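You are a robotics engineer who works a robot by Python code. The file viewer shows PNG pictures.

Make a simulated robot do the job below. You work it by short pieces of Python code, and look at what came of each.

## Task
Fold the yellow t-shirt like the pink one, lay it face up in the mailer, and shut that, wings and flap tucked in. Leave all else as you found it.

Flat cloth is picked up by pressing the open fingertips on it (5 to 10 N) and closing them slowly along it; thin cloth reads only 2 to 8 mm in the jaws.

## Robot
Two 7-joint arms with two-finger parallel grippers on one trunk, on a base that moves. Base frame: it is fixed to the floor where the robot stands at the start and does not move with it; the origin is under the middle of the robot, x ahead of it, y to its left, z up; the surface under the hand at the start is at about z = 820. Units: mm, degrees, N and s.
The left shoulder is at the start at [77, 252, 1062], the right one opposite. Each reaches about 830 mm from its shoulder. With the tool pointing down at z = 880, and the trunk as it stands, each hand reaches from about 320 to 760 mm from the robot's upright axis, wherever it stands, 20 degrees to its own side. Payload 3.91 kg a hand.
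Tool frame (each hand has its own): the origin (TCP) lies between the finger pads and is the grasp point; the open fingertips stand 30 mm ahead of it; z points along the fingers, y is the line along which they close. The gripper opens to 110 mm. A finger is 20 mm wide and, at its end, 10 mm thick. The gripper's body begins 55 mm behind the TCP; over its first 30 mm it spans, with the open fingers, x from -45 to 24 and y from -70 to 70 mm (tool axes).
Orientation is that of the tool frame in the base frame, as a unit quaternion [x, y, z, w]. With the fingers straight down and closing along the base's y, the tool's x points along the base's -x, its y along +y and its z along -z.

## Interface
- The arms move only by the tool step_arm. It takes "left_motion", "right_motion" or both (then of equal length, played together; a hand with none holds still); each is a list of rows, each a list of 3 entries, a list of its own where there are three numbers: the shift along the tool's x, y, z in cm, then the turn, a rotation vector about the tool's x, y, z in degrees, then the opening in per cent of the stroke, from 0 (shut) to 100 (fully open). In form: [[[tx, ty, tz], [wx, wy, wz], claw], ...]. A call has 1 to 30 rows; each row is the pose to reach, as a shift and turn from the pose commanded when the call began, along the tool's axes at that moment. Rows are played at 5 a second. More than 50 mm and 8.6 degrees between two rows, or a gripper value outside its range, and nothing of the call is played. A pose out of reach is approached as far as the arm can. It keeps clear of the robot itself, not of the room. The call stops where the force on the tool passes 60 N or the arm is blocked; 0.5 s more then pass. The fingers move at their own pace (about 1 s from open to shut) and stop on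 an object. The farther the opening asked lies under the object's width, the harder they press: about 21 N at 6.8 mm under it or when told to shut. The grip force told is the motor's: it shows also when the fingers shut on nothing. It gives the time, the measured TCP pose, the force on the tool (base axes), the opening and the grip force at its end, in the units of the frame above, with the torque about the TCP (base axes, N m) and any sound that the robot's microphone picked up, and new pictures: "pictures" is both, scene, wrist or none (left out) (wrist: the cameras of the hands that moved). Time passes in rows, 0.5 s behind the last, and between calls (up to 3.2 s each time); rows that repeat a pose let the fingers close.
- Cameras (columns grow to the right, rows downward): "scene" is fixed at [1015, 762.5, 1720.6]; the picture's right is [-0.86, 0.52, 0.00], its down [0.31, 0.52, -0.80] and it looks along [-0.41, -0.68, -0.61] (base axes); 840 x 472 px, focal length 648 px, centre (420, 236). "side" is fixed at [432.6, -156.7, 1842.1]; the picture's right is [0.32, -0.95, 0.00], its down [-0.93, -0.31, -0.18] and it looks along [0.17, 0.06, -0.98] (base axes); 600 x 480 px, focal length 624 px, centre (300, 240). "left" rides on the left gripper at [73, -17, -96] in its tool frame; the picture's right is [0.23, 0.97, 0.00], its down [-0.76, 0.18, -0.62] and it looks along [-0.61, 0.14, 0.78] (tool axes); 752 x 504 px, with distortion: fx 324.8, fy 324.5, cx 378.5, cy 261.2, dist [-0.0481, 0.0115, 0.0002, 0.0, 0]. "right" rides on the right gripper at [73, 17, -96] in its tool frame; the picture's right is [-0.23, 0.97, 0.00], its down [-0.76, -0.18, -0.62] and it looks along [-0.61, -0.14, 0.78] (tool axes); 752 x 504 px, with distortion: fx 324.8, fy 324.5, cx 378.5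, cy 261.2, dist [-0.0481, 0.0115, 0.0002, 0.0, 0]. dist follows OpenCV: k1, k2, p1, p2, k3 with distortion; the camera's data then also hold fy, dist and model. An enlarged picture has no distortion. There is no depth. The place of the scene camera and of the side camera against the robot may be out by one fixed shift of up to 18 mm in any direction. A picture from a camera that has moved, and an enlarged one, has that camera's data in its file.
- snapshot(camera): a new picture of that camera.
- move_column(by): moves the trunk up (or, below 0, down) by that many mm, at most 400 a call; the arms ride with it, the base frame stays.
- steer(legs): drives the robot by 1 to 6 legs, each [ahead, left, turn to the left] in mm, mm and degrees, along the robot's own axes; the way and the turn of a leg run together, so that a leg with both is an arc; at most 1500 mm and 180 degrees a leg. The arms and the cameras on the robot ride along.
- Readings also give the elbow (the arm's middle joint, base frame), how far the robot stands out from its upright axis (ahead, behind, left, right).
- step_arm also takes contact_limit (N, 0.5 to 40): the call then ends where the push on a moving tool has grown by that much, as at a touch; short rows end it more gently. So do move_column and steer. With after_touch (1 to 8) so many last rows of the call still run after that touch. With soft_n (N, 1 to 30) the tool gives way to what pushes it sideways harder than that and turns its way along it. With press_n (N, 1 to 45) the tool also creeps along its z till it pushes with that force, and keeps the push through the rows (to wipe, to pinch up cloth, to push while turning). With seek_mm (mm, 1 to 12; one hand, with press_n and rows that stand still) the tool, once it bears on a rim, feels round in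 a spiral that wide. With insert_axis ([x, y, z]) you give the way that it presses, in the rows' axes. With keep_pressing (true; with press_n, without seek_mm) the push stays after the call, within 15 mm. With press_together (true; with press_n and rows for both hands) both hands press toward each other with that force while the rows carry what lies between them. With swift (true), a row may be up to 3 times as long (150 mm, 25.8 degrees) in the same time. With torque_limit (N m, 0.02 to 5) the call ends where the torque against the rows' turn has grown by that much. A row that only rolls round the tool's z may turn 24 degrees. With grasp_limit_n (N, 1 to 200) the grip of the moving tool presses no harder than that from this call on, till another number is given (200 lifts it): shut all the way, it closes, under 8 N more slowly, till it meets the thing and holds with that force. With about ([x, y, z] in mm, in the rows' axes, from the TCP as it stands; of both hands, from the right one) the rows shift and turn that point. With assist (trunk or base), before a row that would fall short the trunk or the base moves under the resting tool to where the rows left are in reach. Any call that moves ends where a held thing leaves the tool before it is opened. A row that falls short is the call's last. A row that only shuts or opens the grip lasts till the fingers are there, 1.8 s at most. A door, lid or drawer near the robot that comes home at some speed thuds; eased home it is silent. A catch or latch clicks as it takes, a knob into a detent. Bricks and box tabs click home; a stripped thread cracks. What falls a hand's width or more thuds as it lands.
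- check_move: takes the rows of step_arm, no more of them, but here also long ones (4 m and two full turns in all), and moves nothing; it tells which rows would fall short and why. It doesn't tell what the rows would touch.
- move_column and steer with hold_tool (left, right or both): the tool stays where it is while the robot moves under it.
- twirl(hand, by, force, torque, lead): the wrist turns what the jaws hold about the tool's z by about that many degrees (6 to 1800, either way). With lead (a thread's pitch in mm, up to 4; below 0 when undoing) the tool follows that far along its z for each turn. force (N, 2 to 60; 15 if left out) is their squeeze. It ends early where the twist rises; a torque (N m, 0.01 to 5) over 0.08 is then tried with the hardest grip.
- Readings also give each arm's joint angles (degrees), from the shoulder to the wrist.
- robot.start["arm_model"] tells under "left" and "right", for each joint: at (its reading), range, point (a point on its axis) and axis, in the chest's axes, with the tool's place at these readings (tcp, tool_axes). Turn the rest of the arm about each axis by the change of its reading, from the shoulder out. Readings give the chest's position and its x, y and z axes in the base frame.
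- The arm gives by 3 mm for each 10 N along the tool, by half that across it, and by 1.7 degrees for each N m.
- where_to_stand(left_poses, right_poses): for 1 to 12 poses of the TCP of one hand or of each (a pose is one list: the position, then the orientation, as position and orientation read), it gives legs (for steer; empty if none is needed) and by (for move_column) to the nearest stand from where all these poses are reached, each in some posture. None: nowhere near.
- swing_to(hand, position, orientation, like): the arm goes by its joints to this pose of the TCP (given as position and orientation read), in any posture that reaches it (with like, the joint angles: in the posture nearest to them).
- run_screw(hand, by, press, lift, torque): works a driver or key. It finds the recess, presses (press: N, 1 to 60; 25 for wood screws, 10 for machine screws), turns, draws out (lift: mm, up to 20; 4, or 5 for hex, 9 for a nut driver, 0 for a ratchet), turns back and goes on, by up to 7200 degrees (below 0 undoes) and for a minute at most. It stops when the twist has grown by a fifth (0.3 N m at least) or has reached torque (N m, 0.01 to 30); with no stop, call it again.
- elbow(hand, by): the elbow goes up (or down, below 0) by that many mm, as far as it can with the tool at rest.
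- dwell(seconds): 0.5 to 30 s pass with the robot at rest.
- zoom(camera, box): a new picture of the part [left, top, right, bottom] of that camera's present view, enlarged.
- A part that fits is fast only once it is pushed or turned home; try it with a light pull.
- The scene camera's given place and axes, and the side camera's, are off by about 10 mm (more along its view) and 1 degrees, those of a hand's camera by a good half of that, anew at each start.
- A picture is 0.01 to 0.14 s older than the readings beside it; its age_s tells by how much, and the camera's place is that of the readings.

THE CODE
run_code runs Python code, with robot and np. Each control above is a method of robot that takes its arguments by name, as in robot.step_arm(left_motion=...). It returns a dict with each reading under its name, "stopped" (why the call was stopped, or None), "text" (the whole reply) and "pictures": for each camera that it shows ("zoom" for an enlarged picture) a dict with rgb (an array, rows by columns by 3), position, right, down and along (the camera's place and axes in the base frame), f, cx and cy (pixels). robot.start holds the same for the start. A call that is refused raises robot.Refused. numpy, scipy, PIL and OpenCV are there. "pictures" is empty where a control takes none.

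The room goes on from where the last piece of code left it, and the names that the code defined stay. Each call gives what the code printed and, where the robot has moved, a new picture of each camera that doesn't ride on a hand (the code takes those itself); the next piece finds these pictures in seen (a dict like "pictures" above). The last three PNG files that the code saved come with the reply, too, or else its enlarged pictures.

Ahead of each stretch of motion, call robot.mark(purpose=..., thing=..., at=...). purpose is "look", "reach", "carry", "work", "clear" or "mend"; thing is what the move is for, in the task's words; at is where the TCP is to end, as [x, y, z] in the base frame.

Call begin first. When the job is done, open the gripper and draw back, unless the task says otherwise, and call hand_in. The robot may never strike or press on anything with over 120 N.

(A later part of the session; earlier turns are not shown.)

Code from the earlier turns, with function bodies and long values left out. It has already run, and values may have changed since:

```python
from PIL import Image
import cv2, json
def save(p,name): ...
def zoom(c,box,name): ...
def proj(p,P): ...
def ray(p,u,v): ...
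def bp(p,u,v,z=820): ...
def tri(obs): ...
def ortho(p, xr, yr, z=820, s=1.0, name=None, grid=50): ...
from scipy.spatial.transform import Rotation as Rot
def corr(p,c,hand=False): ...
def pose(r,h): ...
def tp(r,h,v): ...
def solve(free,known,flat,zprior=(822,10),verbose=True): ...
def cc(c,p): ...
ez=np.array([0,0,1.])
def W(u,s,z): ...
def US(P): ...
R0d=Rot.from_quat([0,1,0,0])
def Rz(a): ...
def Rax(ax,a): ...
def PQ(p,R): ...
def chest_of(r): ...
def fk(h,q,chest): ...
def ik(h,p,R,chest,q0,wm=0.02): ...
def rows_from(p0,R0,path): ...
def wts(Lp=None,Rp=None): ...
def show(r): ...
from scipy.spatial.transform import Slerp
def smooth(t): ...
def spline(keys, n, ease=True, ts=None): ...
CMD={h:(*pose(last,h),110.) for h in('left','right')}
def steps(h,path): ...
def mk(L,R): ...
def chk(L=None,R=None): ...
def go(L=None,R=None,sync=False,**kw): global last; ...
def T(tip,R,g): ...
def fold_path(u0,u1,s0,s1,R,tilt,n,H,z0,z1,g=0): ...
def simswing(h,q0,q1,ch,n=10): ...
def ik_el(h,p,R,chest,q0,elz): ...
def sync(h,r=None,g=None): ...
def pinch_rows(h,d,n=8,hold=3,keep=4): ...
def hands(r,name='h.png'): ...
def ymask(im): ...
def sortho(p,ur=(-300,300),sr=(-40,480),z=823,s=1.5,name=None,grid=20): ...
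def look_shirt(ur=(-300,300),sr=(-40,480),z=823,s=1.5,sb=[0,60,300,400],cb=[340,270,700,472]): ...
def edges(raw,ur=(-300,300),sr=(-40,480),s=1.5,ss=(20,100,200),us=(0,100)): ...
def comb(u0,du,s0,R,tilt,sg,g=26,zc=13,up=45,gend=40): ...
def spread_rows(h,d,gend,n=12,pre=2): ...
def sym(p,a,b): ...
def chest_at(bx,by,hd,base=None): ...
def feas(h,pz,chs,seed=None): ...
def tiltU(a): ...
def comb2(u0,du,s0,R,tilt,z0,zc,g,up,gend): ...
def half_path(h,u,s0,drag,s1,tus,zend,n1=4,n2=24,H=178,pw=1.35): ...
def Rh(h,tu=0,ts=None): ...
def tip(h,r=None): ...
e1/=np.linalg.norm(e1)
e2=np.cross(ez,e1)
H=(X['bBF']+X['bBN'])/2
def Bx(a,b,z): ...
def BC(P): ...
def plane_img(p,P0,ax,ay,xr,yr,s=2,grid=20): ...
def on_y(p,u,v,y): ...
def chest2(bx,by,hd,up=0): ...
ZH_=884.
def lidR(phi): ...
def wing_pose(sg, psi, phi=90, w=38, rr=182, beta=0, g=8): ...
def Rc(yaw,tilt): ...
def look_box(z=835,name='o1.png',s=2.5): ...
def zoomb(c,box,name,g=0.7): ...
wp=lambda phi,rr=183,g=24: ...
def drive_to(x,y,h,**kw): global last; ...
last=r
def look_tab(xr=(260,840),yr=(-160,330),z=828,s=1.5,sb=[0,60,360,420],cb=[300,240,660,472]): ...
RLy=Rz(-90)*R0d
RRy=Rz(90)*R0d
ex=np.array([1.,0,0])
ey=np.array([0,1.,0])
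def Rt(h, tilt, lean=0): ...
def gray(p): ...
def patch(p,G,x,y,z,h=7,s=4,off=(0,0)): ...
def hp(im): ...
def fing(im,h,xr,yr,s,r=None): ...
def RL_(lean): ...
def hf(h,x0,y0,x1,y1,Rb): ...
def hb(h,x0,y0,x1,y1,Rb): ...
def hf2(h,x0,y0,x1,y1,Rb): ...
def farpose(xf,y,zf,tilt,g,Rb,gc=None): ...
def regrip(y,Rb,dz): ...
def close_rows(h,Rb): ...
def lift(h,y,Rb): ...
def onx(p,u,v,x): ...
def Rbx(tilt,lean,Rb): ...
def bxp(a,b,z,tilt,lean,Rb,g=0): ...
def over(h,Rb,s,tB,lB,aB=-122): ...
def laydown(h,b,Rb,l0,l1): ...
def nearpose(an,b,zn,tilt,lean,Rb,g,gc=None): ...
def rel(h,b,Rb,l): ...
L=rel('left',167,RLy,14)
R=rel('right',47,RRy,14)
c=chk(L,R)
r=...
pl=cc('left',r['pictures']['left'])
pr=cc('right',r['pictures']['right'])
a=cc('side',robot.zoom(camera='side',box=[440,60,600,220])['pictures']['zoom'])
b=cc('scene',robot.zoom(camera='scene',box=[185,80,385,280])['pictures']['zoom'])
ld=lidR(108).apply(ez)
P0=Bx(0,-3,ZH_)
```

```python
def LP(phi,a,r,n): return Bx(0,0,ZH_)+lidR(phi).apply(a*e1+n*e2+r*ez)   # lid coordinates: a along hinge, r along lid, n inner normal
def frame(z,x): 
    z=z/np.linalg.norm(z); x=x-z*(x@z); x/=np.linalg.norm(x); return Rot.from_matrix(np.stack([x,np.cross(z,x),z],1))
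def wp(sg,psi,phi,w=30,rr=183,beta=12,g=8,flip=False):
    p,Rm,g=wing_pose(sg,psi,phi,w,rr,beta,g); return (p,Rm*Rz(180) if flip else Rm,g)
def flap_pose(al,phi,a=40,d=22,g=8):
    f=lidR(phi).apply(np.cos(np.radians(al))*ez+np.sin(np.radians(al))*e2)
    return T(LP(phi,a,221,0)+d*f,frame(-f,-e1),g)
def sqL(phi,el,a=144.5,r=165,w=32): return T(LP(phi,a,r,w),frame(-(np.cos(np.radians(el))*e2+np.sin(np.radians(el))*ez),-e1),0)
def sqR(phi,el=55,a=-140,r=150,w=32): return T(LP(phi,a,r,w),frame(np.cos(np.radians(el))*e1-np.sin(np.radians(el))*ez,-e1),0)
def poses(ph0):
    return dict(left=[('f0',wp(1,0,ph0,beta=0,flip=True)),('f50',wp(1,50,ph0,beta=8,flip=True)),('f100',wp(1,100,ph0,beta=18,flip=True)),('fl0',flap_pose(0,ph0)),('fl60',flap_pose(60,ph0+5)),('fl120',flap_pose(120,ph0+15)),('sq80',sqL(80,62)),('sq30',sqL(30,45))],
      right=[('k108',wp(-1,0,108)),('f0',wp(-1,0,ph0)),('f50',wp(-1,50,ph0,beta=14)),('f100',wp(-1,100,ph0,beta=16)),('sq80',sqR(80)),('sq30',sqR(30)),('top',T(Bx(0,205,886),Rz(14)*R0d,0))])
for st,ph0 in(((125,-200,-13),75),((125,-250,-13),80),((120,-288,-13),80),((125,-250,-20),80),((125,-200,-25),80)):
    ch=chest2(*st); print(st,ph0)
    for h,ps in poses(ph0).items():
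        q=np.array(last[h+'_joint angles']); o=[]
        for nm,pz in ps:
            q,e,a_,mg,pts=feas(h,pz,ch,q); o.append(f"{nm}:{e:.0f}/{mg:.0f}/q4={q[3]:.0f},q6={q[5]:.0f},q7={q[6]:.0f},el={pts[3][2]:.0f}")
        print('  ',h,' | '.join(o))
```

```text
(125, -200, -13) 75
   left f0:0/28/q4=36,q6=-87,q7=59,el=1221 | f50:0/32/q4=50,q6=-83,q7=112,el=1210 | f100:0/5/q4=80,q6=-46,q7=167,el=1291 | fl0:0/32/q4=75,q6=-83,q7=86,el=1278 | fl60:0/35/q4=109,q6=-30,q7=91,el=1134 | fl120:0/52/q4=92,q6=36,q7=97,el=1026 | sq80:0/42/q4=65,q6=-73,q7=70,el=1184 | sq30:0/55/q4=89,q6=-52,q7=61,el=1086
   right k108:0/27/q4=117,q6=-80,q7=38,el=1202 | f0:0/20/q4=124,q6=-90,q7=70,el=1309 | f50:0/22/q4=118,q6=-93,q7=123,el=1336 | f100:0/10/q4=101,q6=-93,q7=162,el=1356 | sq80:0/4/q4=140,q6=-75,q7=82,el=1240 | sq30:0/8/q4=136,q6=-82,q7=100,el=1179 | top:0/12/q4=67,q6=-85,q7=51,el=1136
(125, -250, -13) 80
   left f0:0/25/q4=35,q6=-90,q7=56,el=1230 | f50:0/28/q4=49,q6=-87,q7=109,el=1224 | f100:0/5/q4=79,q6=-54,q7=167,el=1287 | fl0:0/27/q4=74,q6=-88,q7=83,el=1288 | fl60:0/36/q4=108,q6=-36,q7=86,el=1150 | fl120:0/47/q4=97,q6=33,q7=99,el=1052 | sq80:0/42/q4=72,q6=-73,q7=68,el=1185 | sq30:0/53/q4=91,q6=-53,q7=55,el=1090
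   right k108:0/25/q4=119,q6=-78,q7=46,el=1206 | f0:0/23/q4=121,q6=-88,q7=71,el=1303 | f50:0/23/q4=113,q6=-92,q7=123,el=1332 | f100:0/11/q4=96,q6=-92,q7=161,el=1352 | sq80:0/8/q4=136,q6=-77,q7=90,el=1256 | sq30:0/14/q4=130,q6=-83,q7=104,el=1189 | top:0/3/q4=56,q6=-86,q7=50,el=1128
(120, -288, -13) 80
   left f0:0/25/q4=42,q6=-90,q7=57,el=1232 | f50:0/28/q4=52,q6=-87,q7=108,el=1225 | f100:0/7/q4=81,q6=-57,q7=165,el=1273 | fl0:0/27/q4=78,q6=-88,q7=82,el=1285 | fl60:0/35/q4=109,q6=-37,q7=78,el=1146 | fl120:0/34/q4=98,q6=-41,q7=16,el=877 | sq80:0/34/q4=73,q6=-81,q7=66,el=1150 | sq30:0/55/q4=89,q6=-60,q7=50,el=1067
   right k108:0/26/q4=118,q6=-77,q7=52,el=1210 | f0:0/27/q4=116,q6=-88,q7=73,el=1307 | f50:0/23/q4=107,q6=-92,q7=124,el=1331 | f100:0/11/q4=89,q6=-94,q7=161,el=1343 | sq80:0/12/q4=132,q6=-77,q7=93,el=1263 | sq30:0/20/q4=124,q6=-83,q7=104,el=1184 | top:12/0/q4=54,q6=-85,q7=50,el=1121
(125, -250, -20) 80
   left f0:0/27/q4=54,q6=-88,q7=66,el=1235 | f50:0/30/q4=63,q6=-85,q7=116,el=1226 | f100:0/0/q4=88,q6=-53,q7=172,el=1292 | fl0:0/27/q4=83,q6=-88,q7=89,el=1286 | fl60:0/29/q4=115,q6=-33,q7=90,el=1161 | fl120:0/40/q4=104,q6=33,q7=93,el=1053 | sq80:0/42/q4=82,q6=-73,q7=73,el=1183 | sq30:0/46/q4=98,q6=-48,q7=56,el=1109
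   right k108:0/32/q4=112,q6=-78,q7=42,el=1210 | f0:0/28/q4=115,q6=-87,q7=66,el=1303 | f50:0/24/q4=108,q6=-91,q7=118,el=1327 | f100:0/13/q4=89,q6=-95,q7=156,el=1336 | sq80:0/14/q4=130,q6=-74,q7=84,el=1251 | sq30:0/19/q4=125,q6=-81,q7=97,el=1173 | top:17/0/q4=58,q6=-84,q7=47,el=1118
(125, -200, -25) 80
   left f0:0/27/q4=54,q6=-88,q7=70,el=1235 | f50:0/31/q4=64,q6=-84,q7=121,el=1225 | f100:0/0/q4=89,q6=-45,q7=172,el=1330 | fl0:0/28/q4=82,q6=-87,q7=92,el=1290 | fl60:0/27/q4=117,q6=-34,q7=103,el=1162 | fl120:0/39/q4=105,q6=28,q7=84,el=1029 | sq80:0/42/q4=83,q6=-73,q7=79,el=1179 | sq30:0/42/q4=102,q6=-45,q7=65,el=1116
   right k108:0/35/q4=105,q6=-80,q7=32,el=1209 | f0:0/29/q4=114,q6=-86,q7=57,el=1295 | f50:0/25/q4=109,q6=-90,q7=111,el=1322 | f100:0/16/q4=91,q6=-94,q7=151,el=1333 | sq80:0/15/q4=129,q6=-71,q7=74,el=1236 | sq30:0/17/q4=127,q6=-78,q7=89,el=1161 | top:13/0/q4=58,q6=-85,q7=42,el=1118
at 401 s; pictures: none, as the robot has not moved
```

```python
L=spline([CMD['left'],bxp(-40,172,900,7,14,RLy,18),bxp(-52,160,842,4,14,RLy,18)],8)
R=spline([CMD['right'],bxp(-40,62,900,7,14,RRy,18),bxp(-52,54,842,4,14,RRy,18)],8)
print(steps('left',L),steps('right',R))
c=chk(L+[bxp(-68,158,835,4,14,RLy,18)],R+[bxp(-68,50,835,4,14,RRy,18)])
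if 'every row' in c['text']:
    robot.mark(purpose='work',thing='yellow t-shirt (centre it in the mailer)',at=list(map(float,bxp(-67,158,836,4,14,RLy)[0].round())))
    r=go(L,R)
    def slide(h,db):
        p,Rm,g=CMD[h]; return [(p,Rm,g)]*4+[(p+(-15*e1+db*e2)*i/5,Rm,g) for i in range(1,6)]
    r=go(slide('left',-1),slide('right',-5),press_n=3,sync=True,pictures='wrist'); hands(r)
    a,b=look_box(840)
```

```text
(np.float64(22.278348958228975), np.float64(1.0644592589788844)) (np.float64(21.940588677448236), np.float64(1.0618924772554046))
CHK every row is in reach
left [ 567.7 -225.1  871.1] [ 0.614  0.779 -0.047  0.116] F [-0.3, -0.4, -0.4] T [-0.03, -0.03, 0.02] w 18.3 g 0.1 q [104.  -4. -96.  76.  73. -70.  17.] el [ 520.  120. 1095.]
right [ 593.9 -328.2  870.8] [ 0.778 -0.616  0.115  0.048] F [-0.1, 0.1, 0.1] T [0.01, 0.04, -0.01] w 17.7 g 0.1 q [106.  40. -97. 100.  68. -84. -51.] el [ 355. -501. 1116.]
t 403.0 stopped None base [114.8, -4.0, -10.1] chest [151.2, -13.3, 1169.7] [0.8969, -0.1611, -0.4117] trunk [-423.0, 92.0] out [582.0, 281.0, 311.0, 513.0]
  | left joints allow a turn about the tool's z of: [160.0, -130.0] / right joints allow a turn about the tool's z of: [250.0, -120.0]
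  err left [ 0.4 -0.1  0.1] 0.2
  err right [ 1.2 -0.3 -0.2] 0.3
left [ 555.1 -229.8  864.7] [ 0.614  0.779 -0.048  0.118] F [1.4, -0.6, 2.1] T [0.0, -0.04, 0.01] w 18.2 g 0.0 q [103.  -5. -96.  77.  72. -70.  19.] el [ 521.  113. 1092.]
right [ 581.5 -337.5  865.8] [ 0.777 -0.617  0.115  0.048] F [0.3, 1.3, 1.3] T [0.01, -0.03, 0.0] w 17.2 g 0.1 q [105.  43. -98. 102.  67. -84. -50.] el [ 347. -512. 1114.]
t 405.2 stopped None base [114.8, -4.0, -10.1] chest [151.1, -13.2, 1169.7] [0.897, -0.1611, -0.4116] trunk [-423.0, 92.0] out [570.0, 281.0, 312.0, 526.0]
  | left joints allow a turn about the tool's z of: [160.0, -130.0] / right joints allow a turn about the tool's z of: [250.0, -120.0]
  err left [ 2.1 -0.2 -6.3] 0.1
  err right [ 2.1 -1.1 -5.2] 0.4
at 405 s; pictures: scene, side, h.png, o1.png
```

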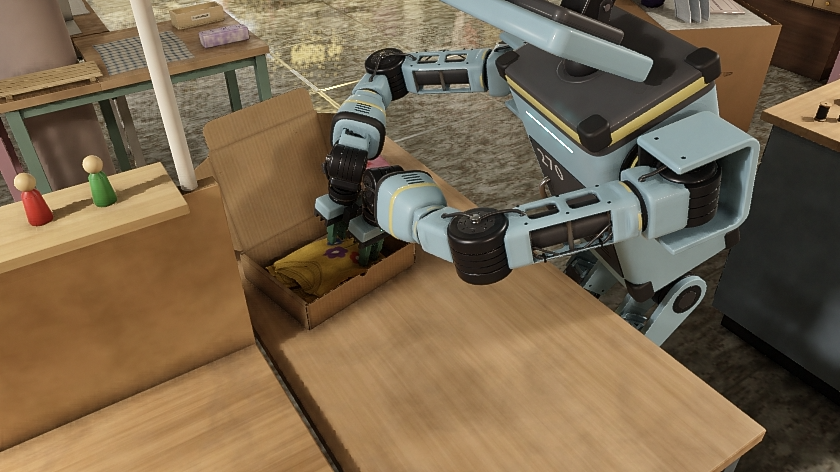

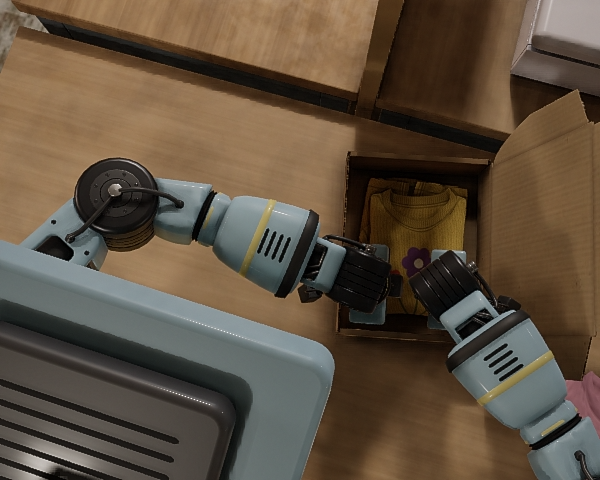

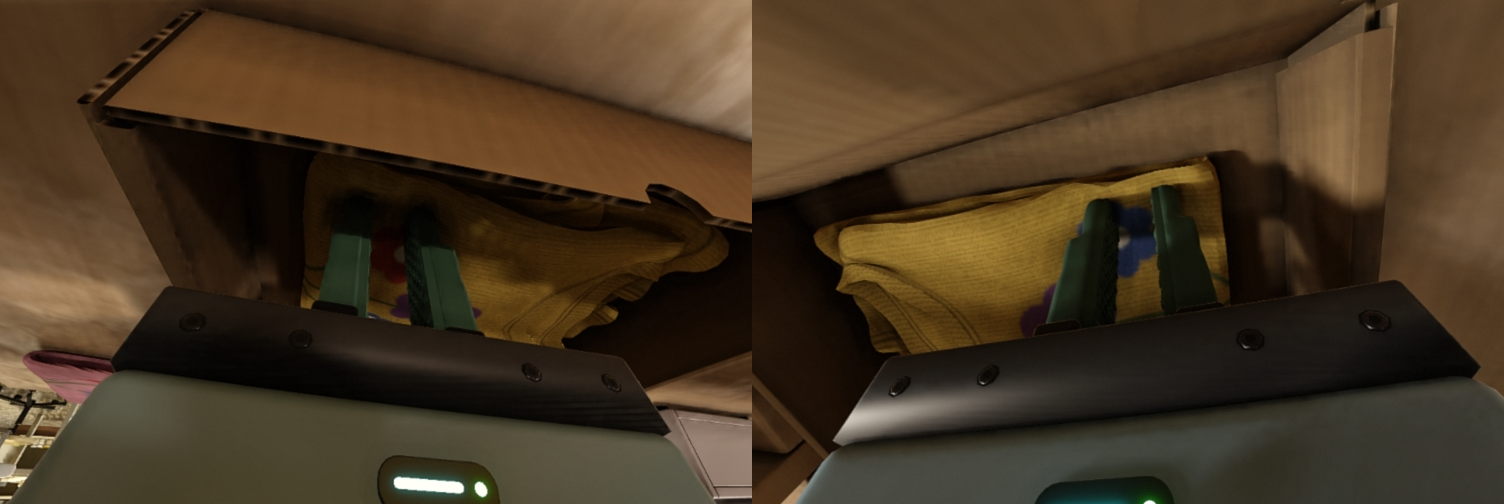

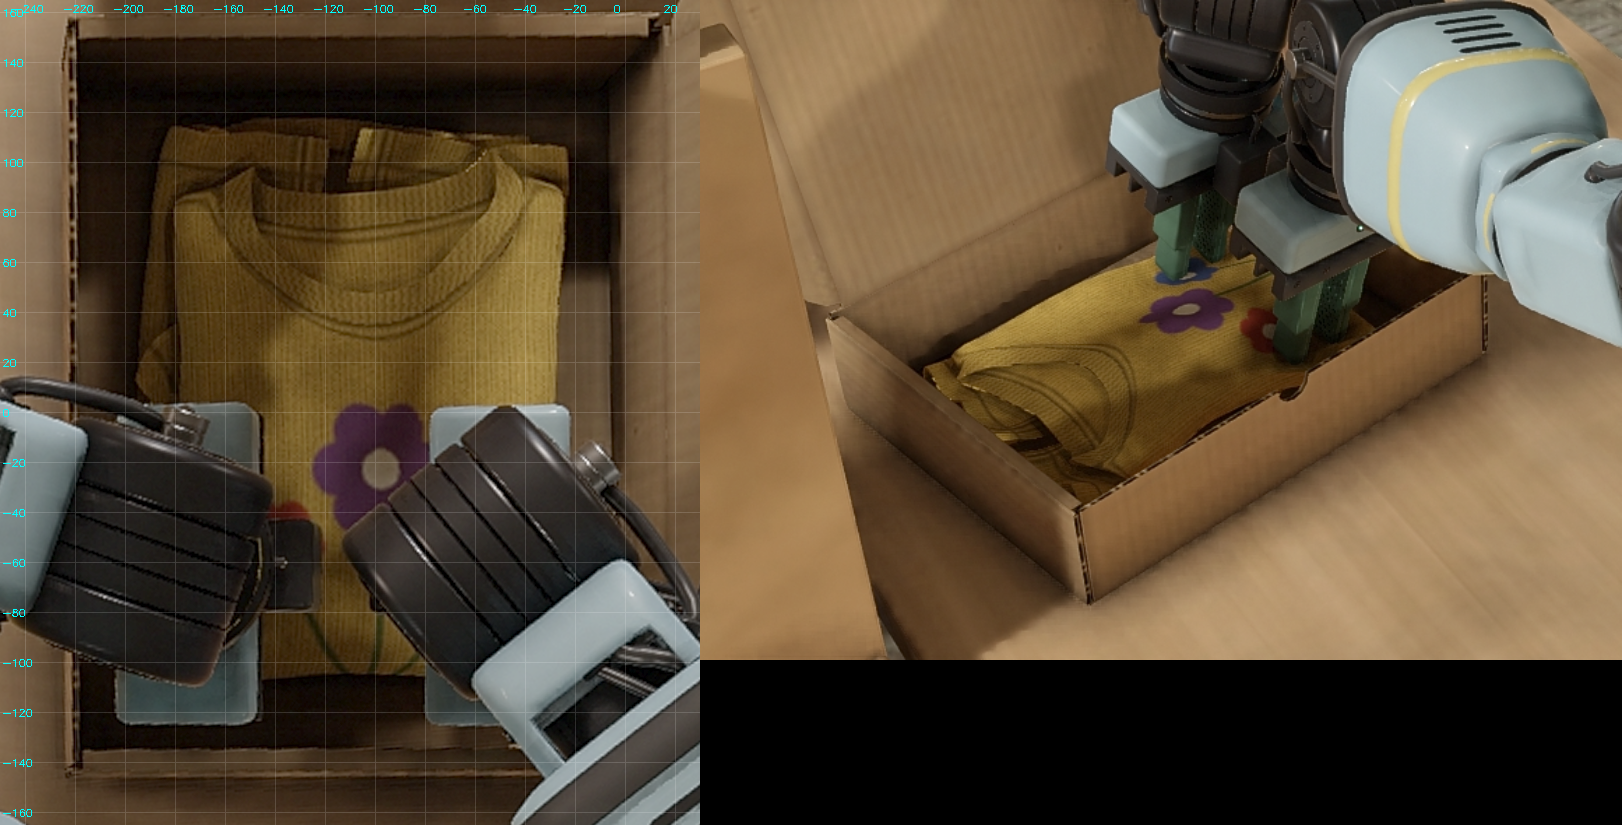

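```python
ST=(125,-232,-12)
def back(pz,st=ST):
    bx,by,hd=last['robot x, y, heading']; Rr=Rz(hd-st[2])
    return (Rr.apply(pz[0]-[st[0],st[1],0])+[bx,by,0],Rr*pz[1],pz[2])
RgR=wp(-1,0,100,beta=4,flip=True)[1]; RgL=wp(1,0,80,beta=0,flip=True)[1]
pR=back(T([505,-405,1140],RgR,20)); pL=back(T([690,-200,1140],RgL,20))
print(pR[0].round(),pL[0].round())
def up(h,dz,db): 
    p,Rm,g=CMD[h]; return (p+[0,0,dz]+db*e2,Rm,g)
def mid(a,b,f,dz=0): return (a[0]+(b[0]-a[0])*f+[0,0,dz],Slerp([0,1],Rot.concatenate([a[1],b[1]]))([f])[0],a[2])
uL=up('left',75,12); uR=up('right',75,14)
L=spline([CMD['left'],uL,mid(uL,pL,0.5,25),pL],19,ts=[0,0.22,0.61,1]); R=spline([CMD['right'],uR,mid(uR,pR,0.5,20),pR],19,ts=[0,0.22,0.61,1])
print(steps('left',L),steps('right',R))
c=chk(L,R)
if 'every row' in c['text'] and max(steps('left',L)[1],steps('right',R)[1])<8.6:
    robot.mark(purpose='reach',thing='mailer (wings)',at=[505,-405,1170])
    r=go(L,R)
    r=drive_to(*ST)
    a,b=look_box(840)
```

```text
[ 500. -170. 1169.] [ 677.   52. 1170.]
(np.float64(39.2074954445157), np.float64(7.81462956134624)) (np.float64(28.75947416648758), np.float64(7.919776857104098))
CHK every row is in reach
left [ 675.7   50.6 1170.5] [-0.135  0.987 -0.086  0.009] F [0.4, -0.9, 0.8] T [0.0, -0.01, -0.01] w 19.5 g 0.1 q [ 127.   31.  -74.   84.  101. -103.   82.] el [ 526.  326. 1234.]
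right [ 497.1 -170.  1169.7] [ 0.986  0.136  0.021 -0.09 ] F [-0.4, 0.3, 0.3] T [0.01, 0.02, 0.0] w 19.6 g 0.0 q [ 128.   32.  -71.  109.  113. -100. -123.] el [ 380. -467. 1235.]
t 409.7 stopped None base [114.8, -4.0, -10.1] chest [151.7, -13.0, 1169.5] [0.8965, -0.161, -0.4128] trunk [-423.0, 92.0] out [587.0, 281.0, 477.0, 477.0]
  | left joints allow a turn about the tool's z of: [250.0, -90.0] / right joints allow a turn about the tool's z of: [310.0, -50.0]
  err left [-1.3 -1.1  1. ] 0.4
  err right [-2.6 -0.1  0.2] 0.3
left [ 686.8 -199.5 1169.6] [-0.118  0.989 -0.086  0.008] F [0.8, -0.7, 0.6] T [0.02, -0.03, -0.01] w 19.5 g 0.0 q [ 127.   31.  -74.   84.  101. -103.   82.] el [ 549.   84. 1235.]
right [ 502.  -413.8 1169.1] [ 0.989  0.118  0.025 -0.09 ] F [-1.0, -1.1, -0.5] T [0.01, 0.0, 0.01] w 19.6 g 0.1 q [ 128.   32.  -71.  109.  112. -100. -123.] el [ 373. -707. 1237.]
t 412.7 stopped None base [124.8, -239.0, -12.3] chest [161.5, -244.1, 1169.8] [0.89, -0.1935, -0.4127] trunk [-422.0, 92.0] out [587.0, 281.0, 476.0, 477.0]
at 413 s; pictures: scene, side, o1.png
```

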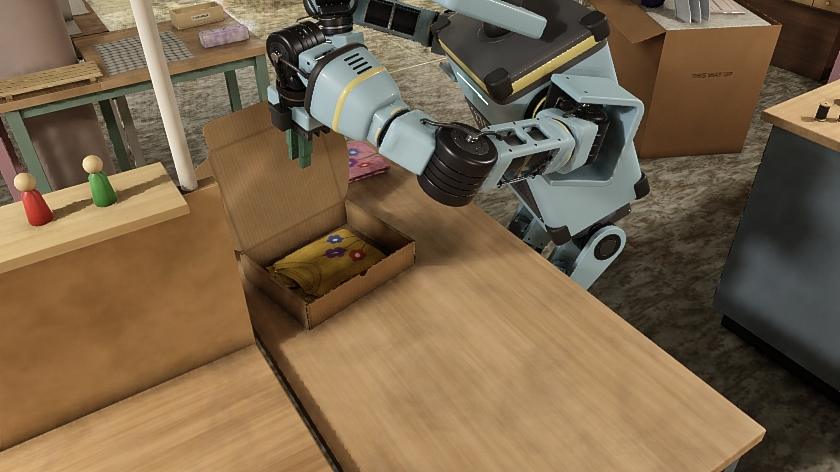

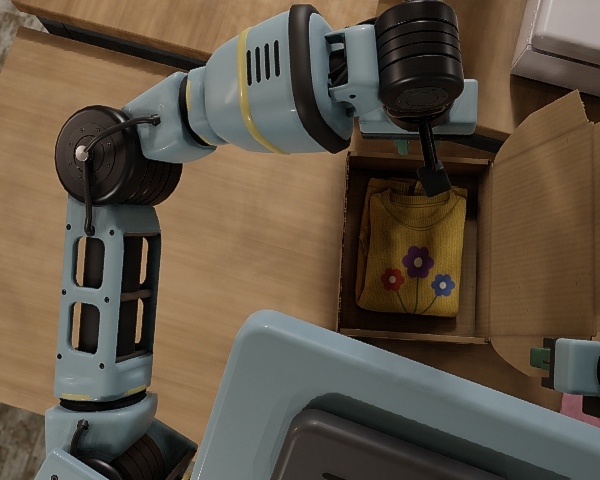

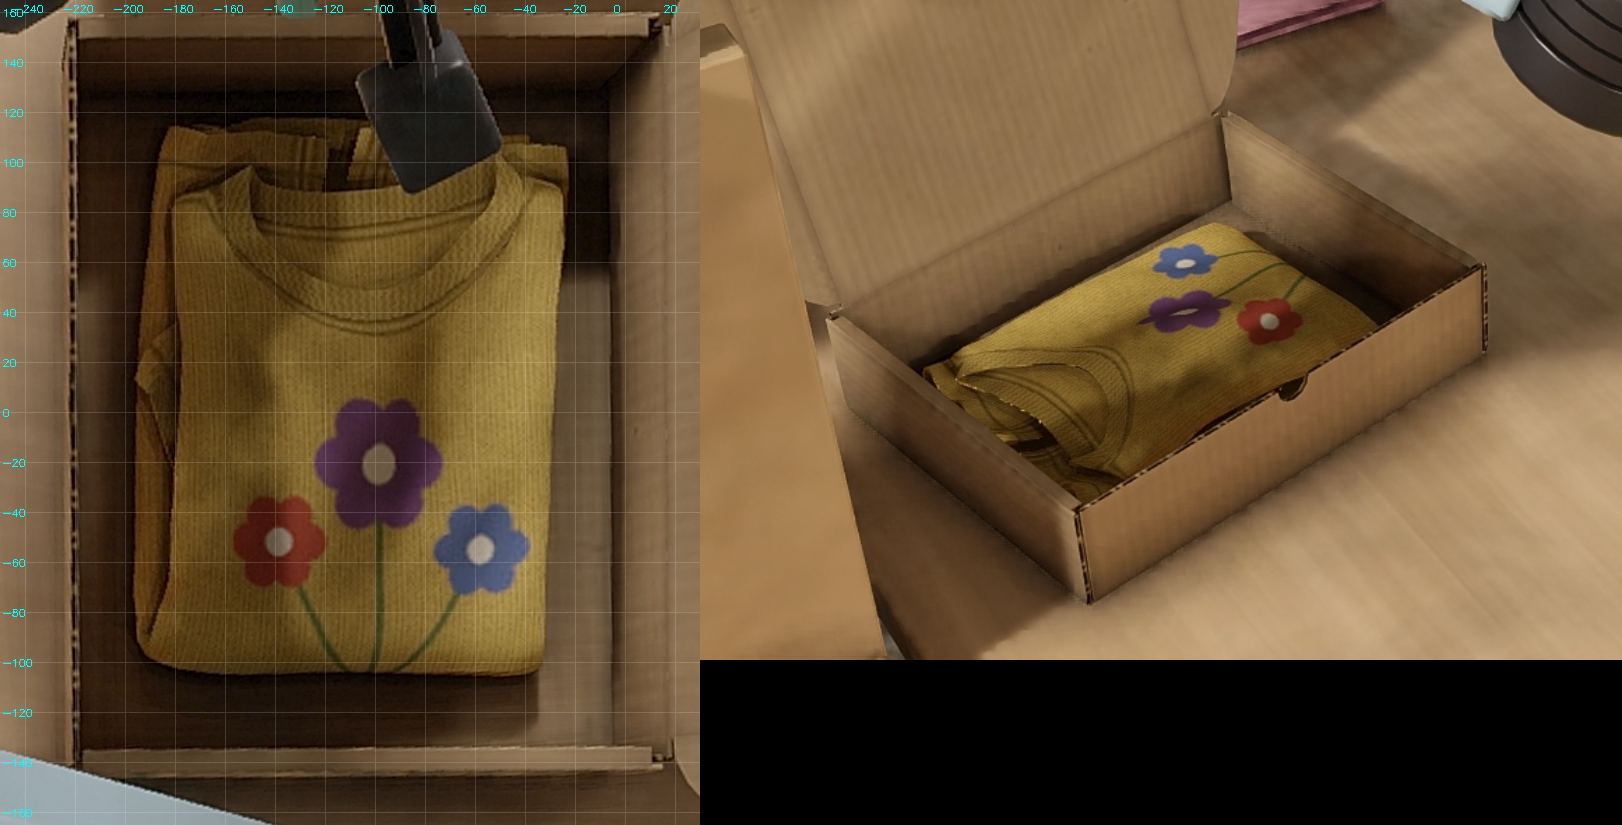

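```python
WO=[(0,5),(7,5),(17,13),(27,26),(37,47),(54,92),(54,196),(0,214)]
def model(phi,psn=0,psf=0,al=0,dh=(0,0,0)):
    D=dh[0]*e1+dh[1]*e2+dh[2]*ez; Ls=[]
    Ls.append([LP(phi,a,r,0) for a,r in((-133,0),(-133,221),(133,221),(133,0),(-133,0))])
    for sg,ps in((-1,psn),(1,psf)):
        Ls.append([LP(phi,sg*(133+w*np.cos(np.radians(ps))),r,w*np.sin(np.radians(ps))) for w,r in WO])
    Ls.append([LP(phi,a,221+d*np.cos(np.radians(al)),d*np.sin(np.radians(al))) for a,d in((-128,0),(-128,36),(-122,52),(-106,58),(106,58),(122,52),(128,36),(128,0))])
    Ls.append([Bx(a,b,884) for a,b in((-136,2),(-136,222),(136,222),(136,2))]); Ls.append([Bx(a,b,884) for a,b in((-145,2),(-145,225),(145,225),(145,2))])
    return [np.array(l)+D for l in Ls]
def overlay(p,Ls,g=0.7,col=(0,255,255)):
    im=(255*(p['rgb']/255.)**g).astype('u1').copy()
    for l in Ls:
        pts=np.concatenate([np.linspace(a_,b_,12) for a_,b_ in zip(l,l[1:])]); uv,z=proj(p,pts)
        ok=(z>15)&(np.abs(uv-[p['cx'],p['cy']]).max(1)<900)
        for i in range(len(uv)-1):
            if ok[i] and ok[i+1]: cv2.line(im,tuple((uv[i]*16).astype(int).tolist()),tuple((uv[i+1]*16).astype(int).tolist()),col,1,cv2.LINE_AA,4)
    return im
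def snap(c): return cc(c,robot.snapshot(camera=c)['pictures'][c])
def zm(c,box): return cc(c,robot.zoom(camera=c,box=box)['pictures']['zoom'])
pl=snap('left'); pr=snap('right'); M=model(108,dh=(0,-3,0))
Image.fromarray(np.hstack([overlay(pl,M),overlay(pr,M)])).save('h.png')
a=zm('side',[320,70,600,400]); b=zm('scene',[185,70,435,345])
Image.fromarray(overlay(a,M)).save('z1.png'); Image.fromarray(overlay(b,M)).save('z2.png')
```

```text
at 413 s; pictures: h.png, z1.png, z2.png
```

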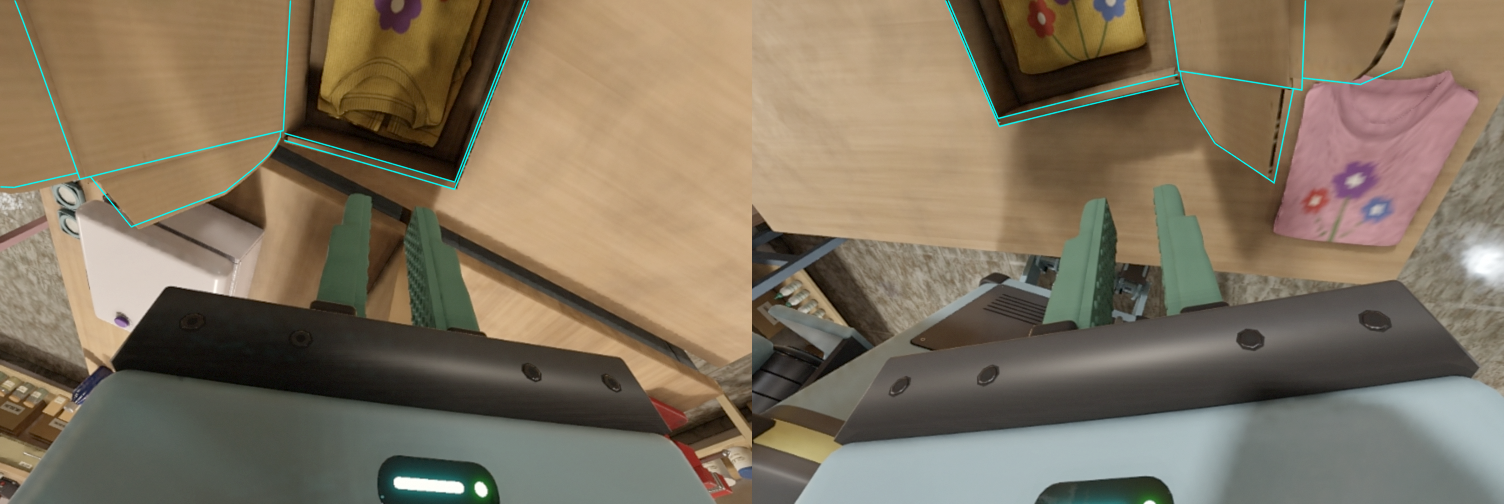

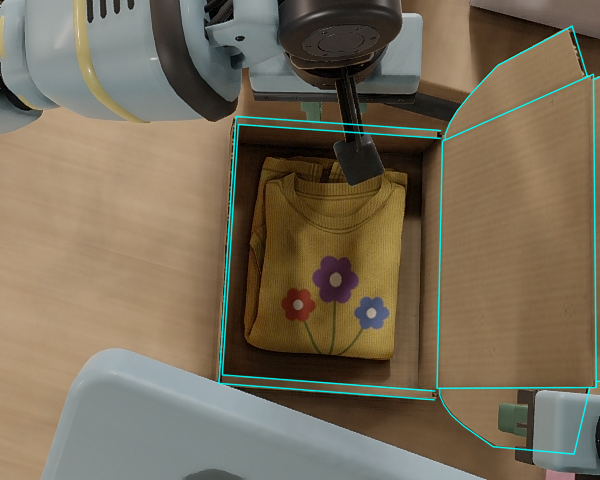

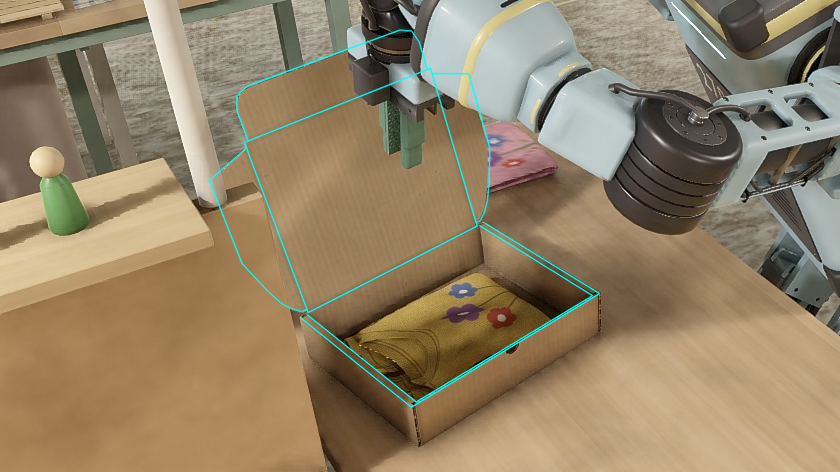

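```python
H0=H.copy(); H=H-2*e2     # hinge as it stands now
def wR(psi,phi,rr=180,g=8,beta=3,w=30): return wp(-1,psi,phi,w=w,rr=rr,beta=beta,g=g,flip=True)
def wL(psi,phi,rr=180,g=8,beta=0,w=30): return wp(1,psi,phi,w=w,rr=rr,beta=beta,g=g,flip=True)
R=spline([CMD['right'],wR(0,106,238,26),wR(0,107,205,26),wR(0,107,180,24)],9)
R+=[wR(0,107,180,14)]+[wR(0,107-27*s,180,8) for s in (0.5*np.arange(1,11)/10+0.5*smooth(np.arange(1,11)/10))]
L=[CMD['left']]*8+spline([CMD['left'],T(Bx(140,95,1182),RgL,22),wL(0,80,262,24),wL(0,80,232,24)],12)
print(len(L),len(R),steps('left',L),steps('right',R))
chk(L+[wL(0,80),wL(30,80,beta=4),wL(60,80,beta=10),wL(90,80,beta=14),wL(100,80,beta=16)],R+[wR(0,80),wR(30,80,beta=6),wR(60,80,beta=10),wR(90,80,beta=14),wR(100,80,beta=16)])
c=chk(L,R)
if 'every row' in c['text']:
    robot.mark(purpose='work',thing='mailer (bring the lid upright by its wing)',at=list(map(float,R[-1][0].round())))
    r=go(L,R,pictures='wrist')
    pl=cc('left',r['pictures']['left']); pr=cc('right',r['pictures']['right']); M=model(80)
    Image.fromarray(np.hstack([overlay(pl,M),overlay(pr,M)])).save('h.png')
    a=zm('side',[320,70,600,400]); b=zm('scene',[185,70,435,345])
    Image.fromarray(overlay(a,M)).save('z1.png'); Image.fromarray(overlay(b,M)).save('z2.png')
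```

```text
20 20 (np.float64(23.34942030043707), np.float64(0.08033037478563756)) (np.float64(20.30482933218985), np.float64(3.348))
CHK left hand would fall short: row 17, 18, 19, 20 (row 17: the arm is stretched; short by 21.0 mm and 0.0 degrees; another posture of the arm reaches the last pose; with assist the robot looks for a place from which the rows are in reach)
CHK left hand would fall short: row 17, 18, 19, 20 (row 17: the arm is stretched; short by 21.0 mm and 0.0 degrees; no clear posture reaches the last pose from here; it does with the base 100.0 mm ahead and 0.0 to the left; it does with the tool turned by [-8.0, -13.0, 2.0] degrees about the base axes; with assist the robot looks for a place from which the rows are in reach)
at 413 s; pictures: scene, side
```

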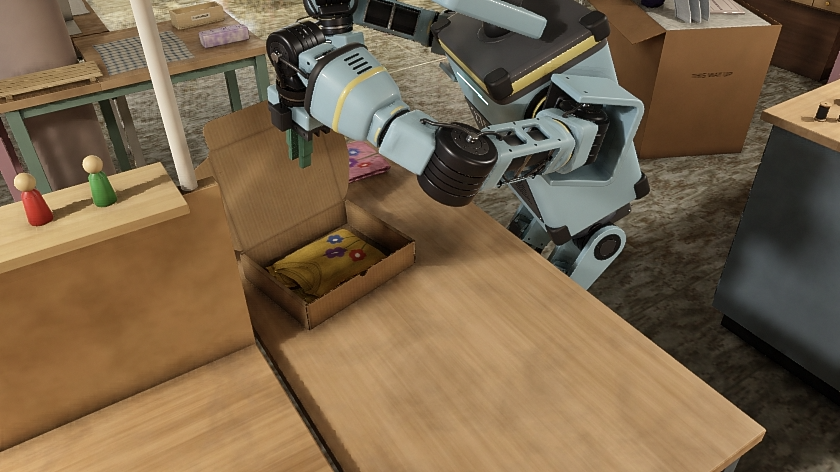

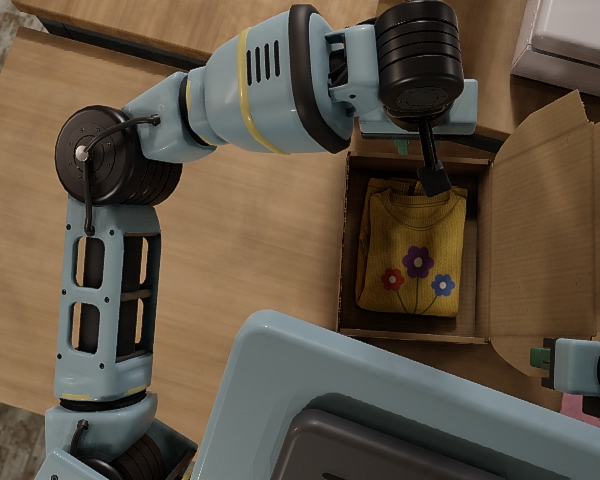

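```python
PH=72
def wL(psi,phi,rr=180,g=8,beta=-3,w=33): return wp(1,psi,phi,w=w,rr=rr,beta=beta,g=g,flip=True)
R=spline([CMD['right'],wR(0,106,238,26),wR(0,107,205,26),wR(0,107,180,24)],9)
R+=[wR(0,107,180,14)]+[wR(0,107-(107-PH)*s,180,8) for s in (0.5*np.arange(1,13)/12+0.5*smooth(np.arange(1,13)/12))]
L=[CMD['left']]*10+spline([CMD['left'],T(Bx(140,132,1125),wL(0,74)[1],22),T(Bx(164,105,1106),wL(0,PH)[1],24),wL(0,PH,224,24)],12)
print(len(L),len(R),steps('left',L),steps('right',R))
chk(L+[wL(0,PH),wL(30,PH,beta=4),wL(60,PH,beta=10),wL(90,PH,beta=14),wL(100,PH,beta=16)],R+[wR(0,PH),wR(30,PH,beta=6),wR(60,PH,beta=10),wR(90,PH,beta=14),wR(100,PH,beta=16)])
c=chk(L,R)
```

```text
22 22 (np.float64(16.46026885405791), np.float64(1.4244216767566533)) (np.float64(20.30482933218985), np.float64(3.625578703703708))
CHK every row is in reach
CHK every row is in reach
at 413 s; pictures: scene, side
```

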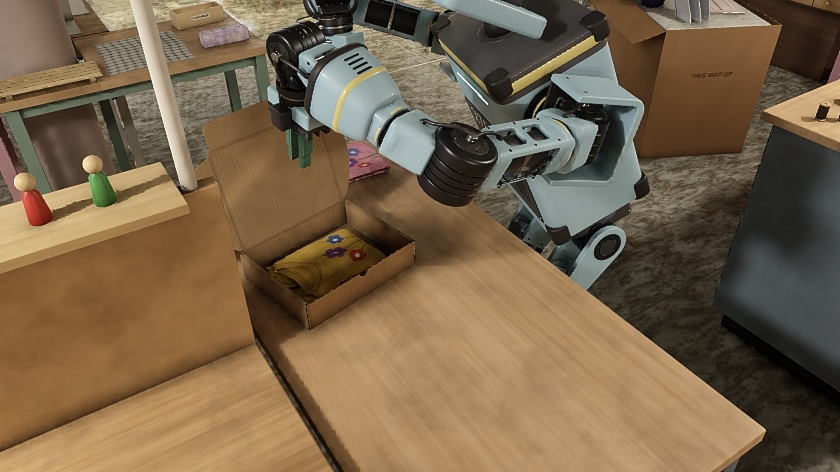

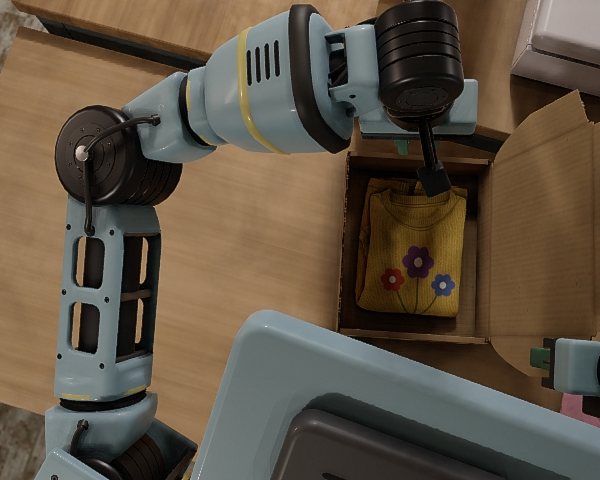

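```python
robot.mark(purpose='work',thing='mailer (tip the lid forward by its wing)',at=list(map(float,R[-1][0].round())))
r=go(L,R,pictures='wrist')
def views(M,r=None):
    pl=snap('left'); pr=snap('right')
    Image.fromarray(np.hstack([overlay(pl,M),overlay(pr,M)])).save('h.png')
    a=zm('side',[320,70,600,400]); b=zm('scene',[185,70,435,345])
    Image.fromarray(np.hstack([overlay(a,M)[:472],overlay(b,M)[:,100:700]])).save('z1.png'); return pl,pr,a,b
pl,pr,a,b=views(model(PH))
```

```text
left [ 802.5 -261.2 1125.1] [-0.124  0.98  -0.151  0.044] F [-0.3, -1.1, 1.0] T [-0.03, 0.01, -0.01] w 23.3 g 0.0 q [122.  16. -77.  52.  92. -90.  64.] el [ 562.   -5. 1216.]
right [ 483.5 -352.9 1083.7] [0.98  0.119 0.043 0.15 ] F [0.8, 0.7, 2.8] T [0.09, 0.0, -0.04] w 8.6 g 2.9 q [ 136.   13.  -92.  114.  103. -100. -108.] el [ 415. -602. 1287.]
t 418.2 stopped None base [124.8, -239.0, -12.3] chest [160.9, -244.2, 1173.0] [0.8925, -0.1941, -0.4072] trunk [-422.0, 92.0] out [705.0, 280.0, 394.0, 355.0]
  | left joints allow a turn about the tool's z of: [230.0, -110.0] / right joints allow a turn about the tool's z of: [220.0, -60.0]
  err left [ 1.3 -0.5 -0.4] 0.2
  err right [-1.5 -0.1  0. ] 0.6
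at 418 s; pictures: scene, side, h.png, z1.png
```

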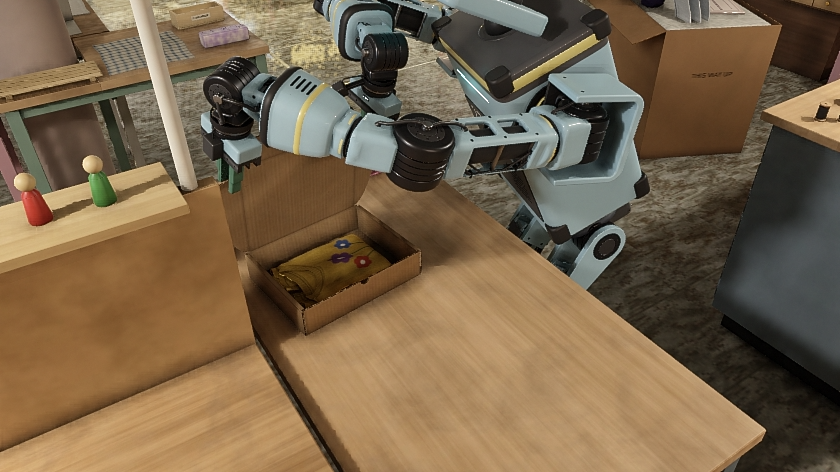

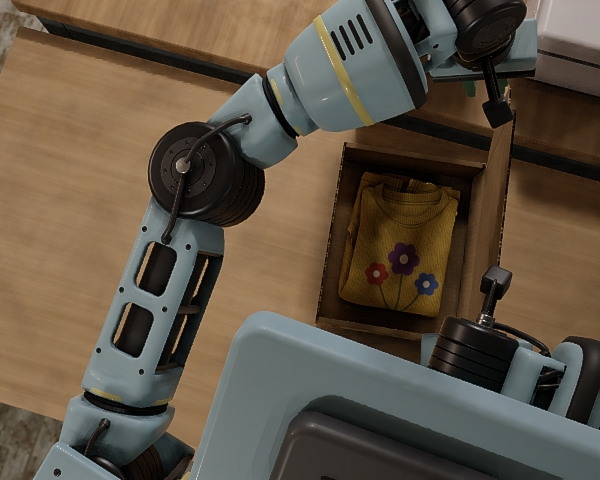

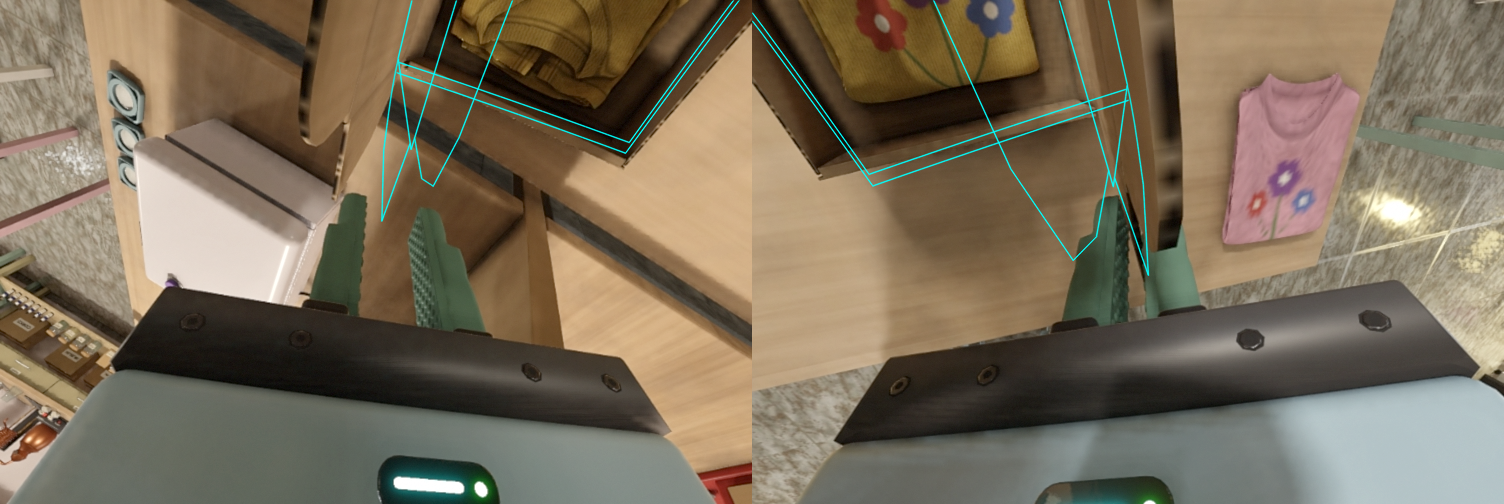

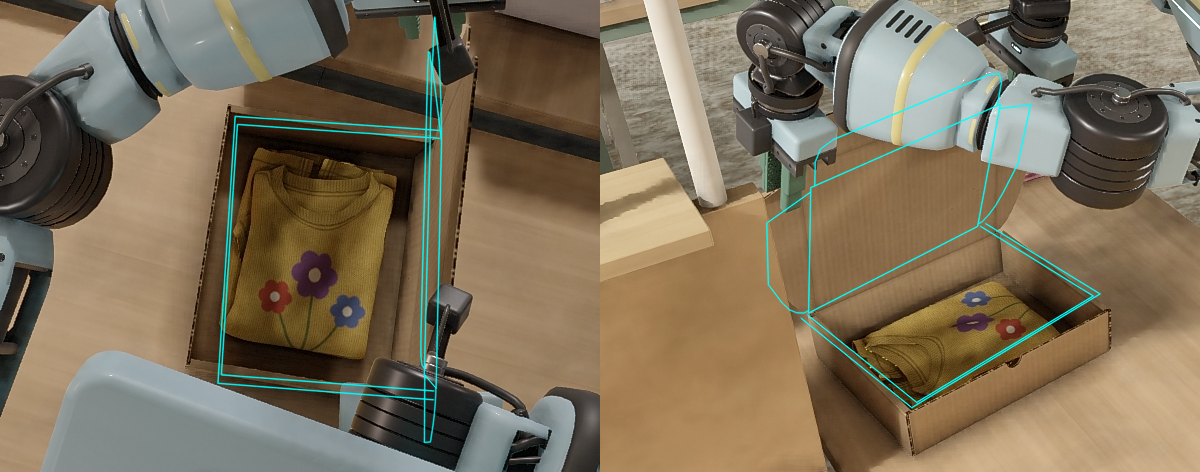

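```python
a=zm('side',[300,60,540,340]); b=zm('scene',[205,140,435,345])
Image.fromarray((255*(a['rgb']/255.)**0.7).astype('u1')).save('z1.png'); Image.fromarray((255*(b['rgb']/255.)**0.7).astype('u1')).save('z2.png')
zl=zm('left',[270,20,470,240]); zr=zm('right',[290,40,490,290])
Image.fromarray(np.hstack([(255*(z['rgb']/255.)**0.7).astype('u1') for z in(zl,zr)])).save('h.png')
```

```text
at 418 s; pictures: z1.png, z2.png, h.png
```

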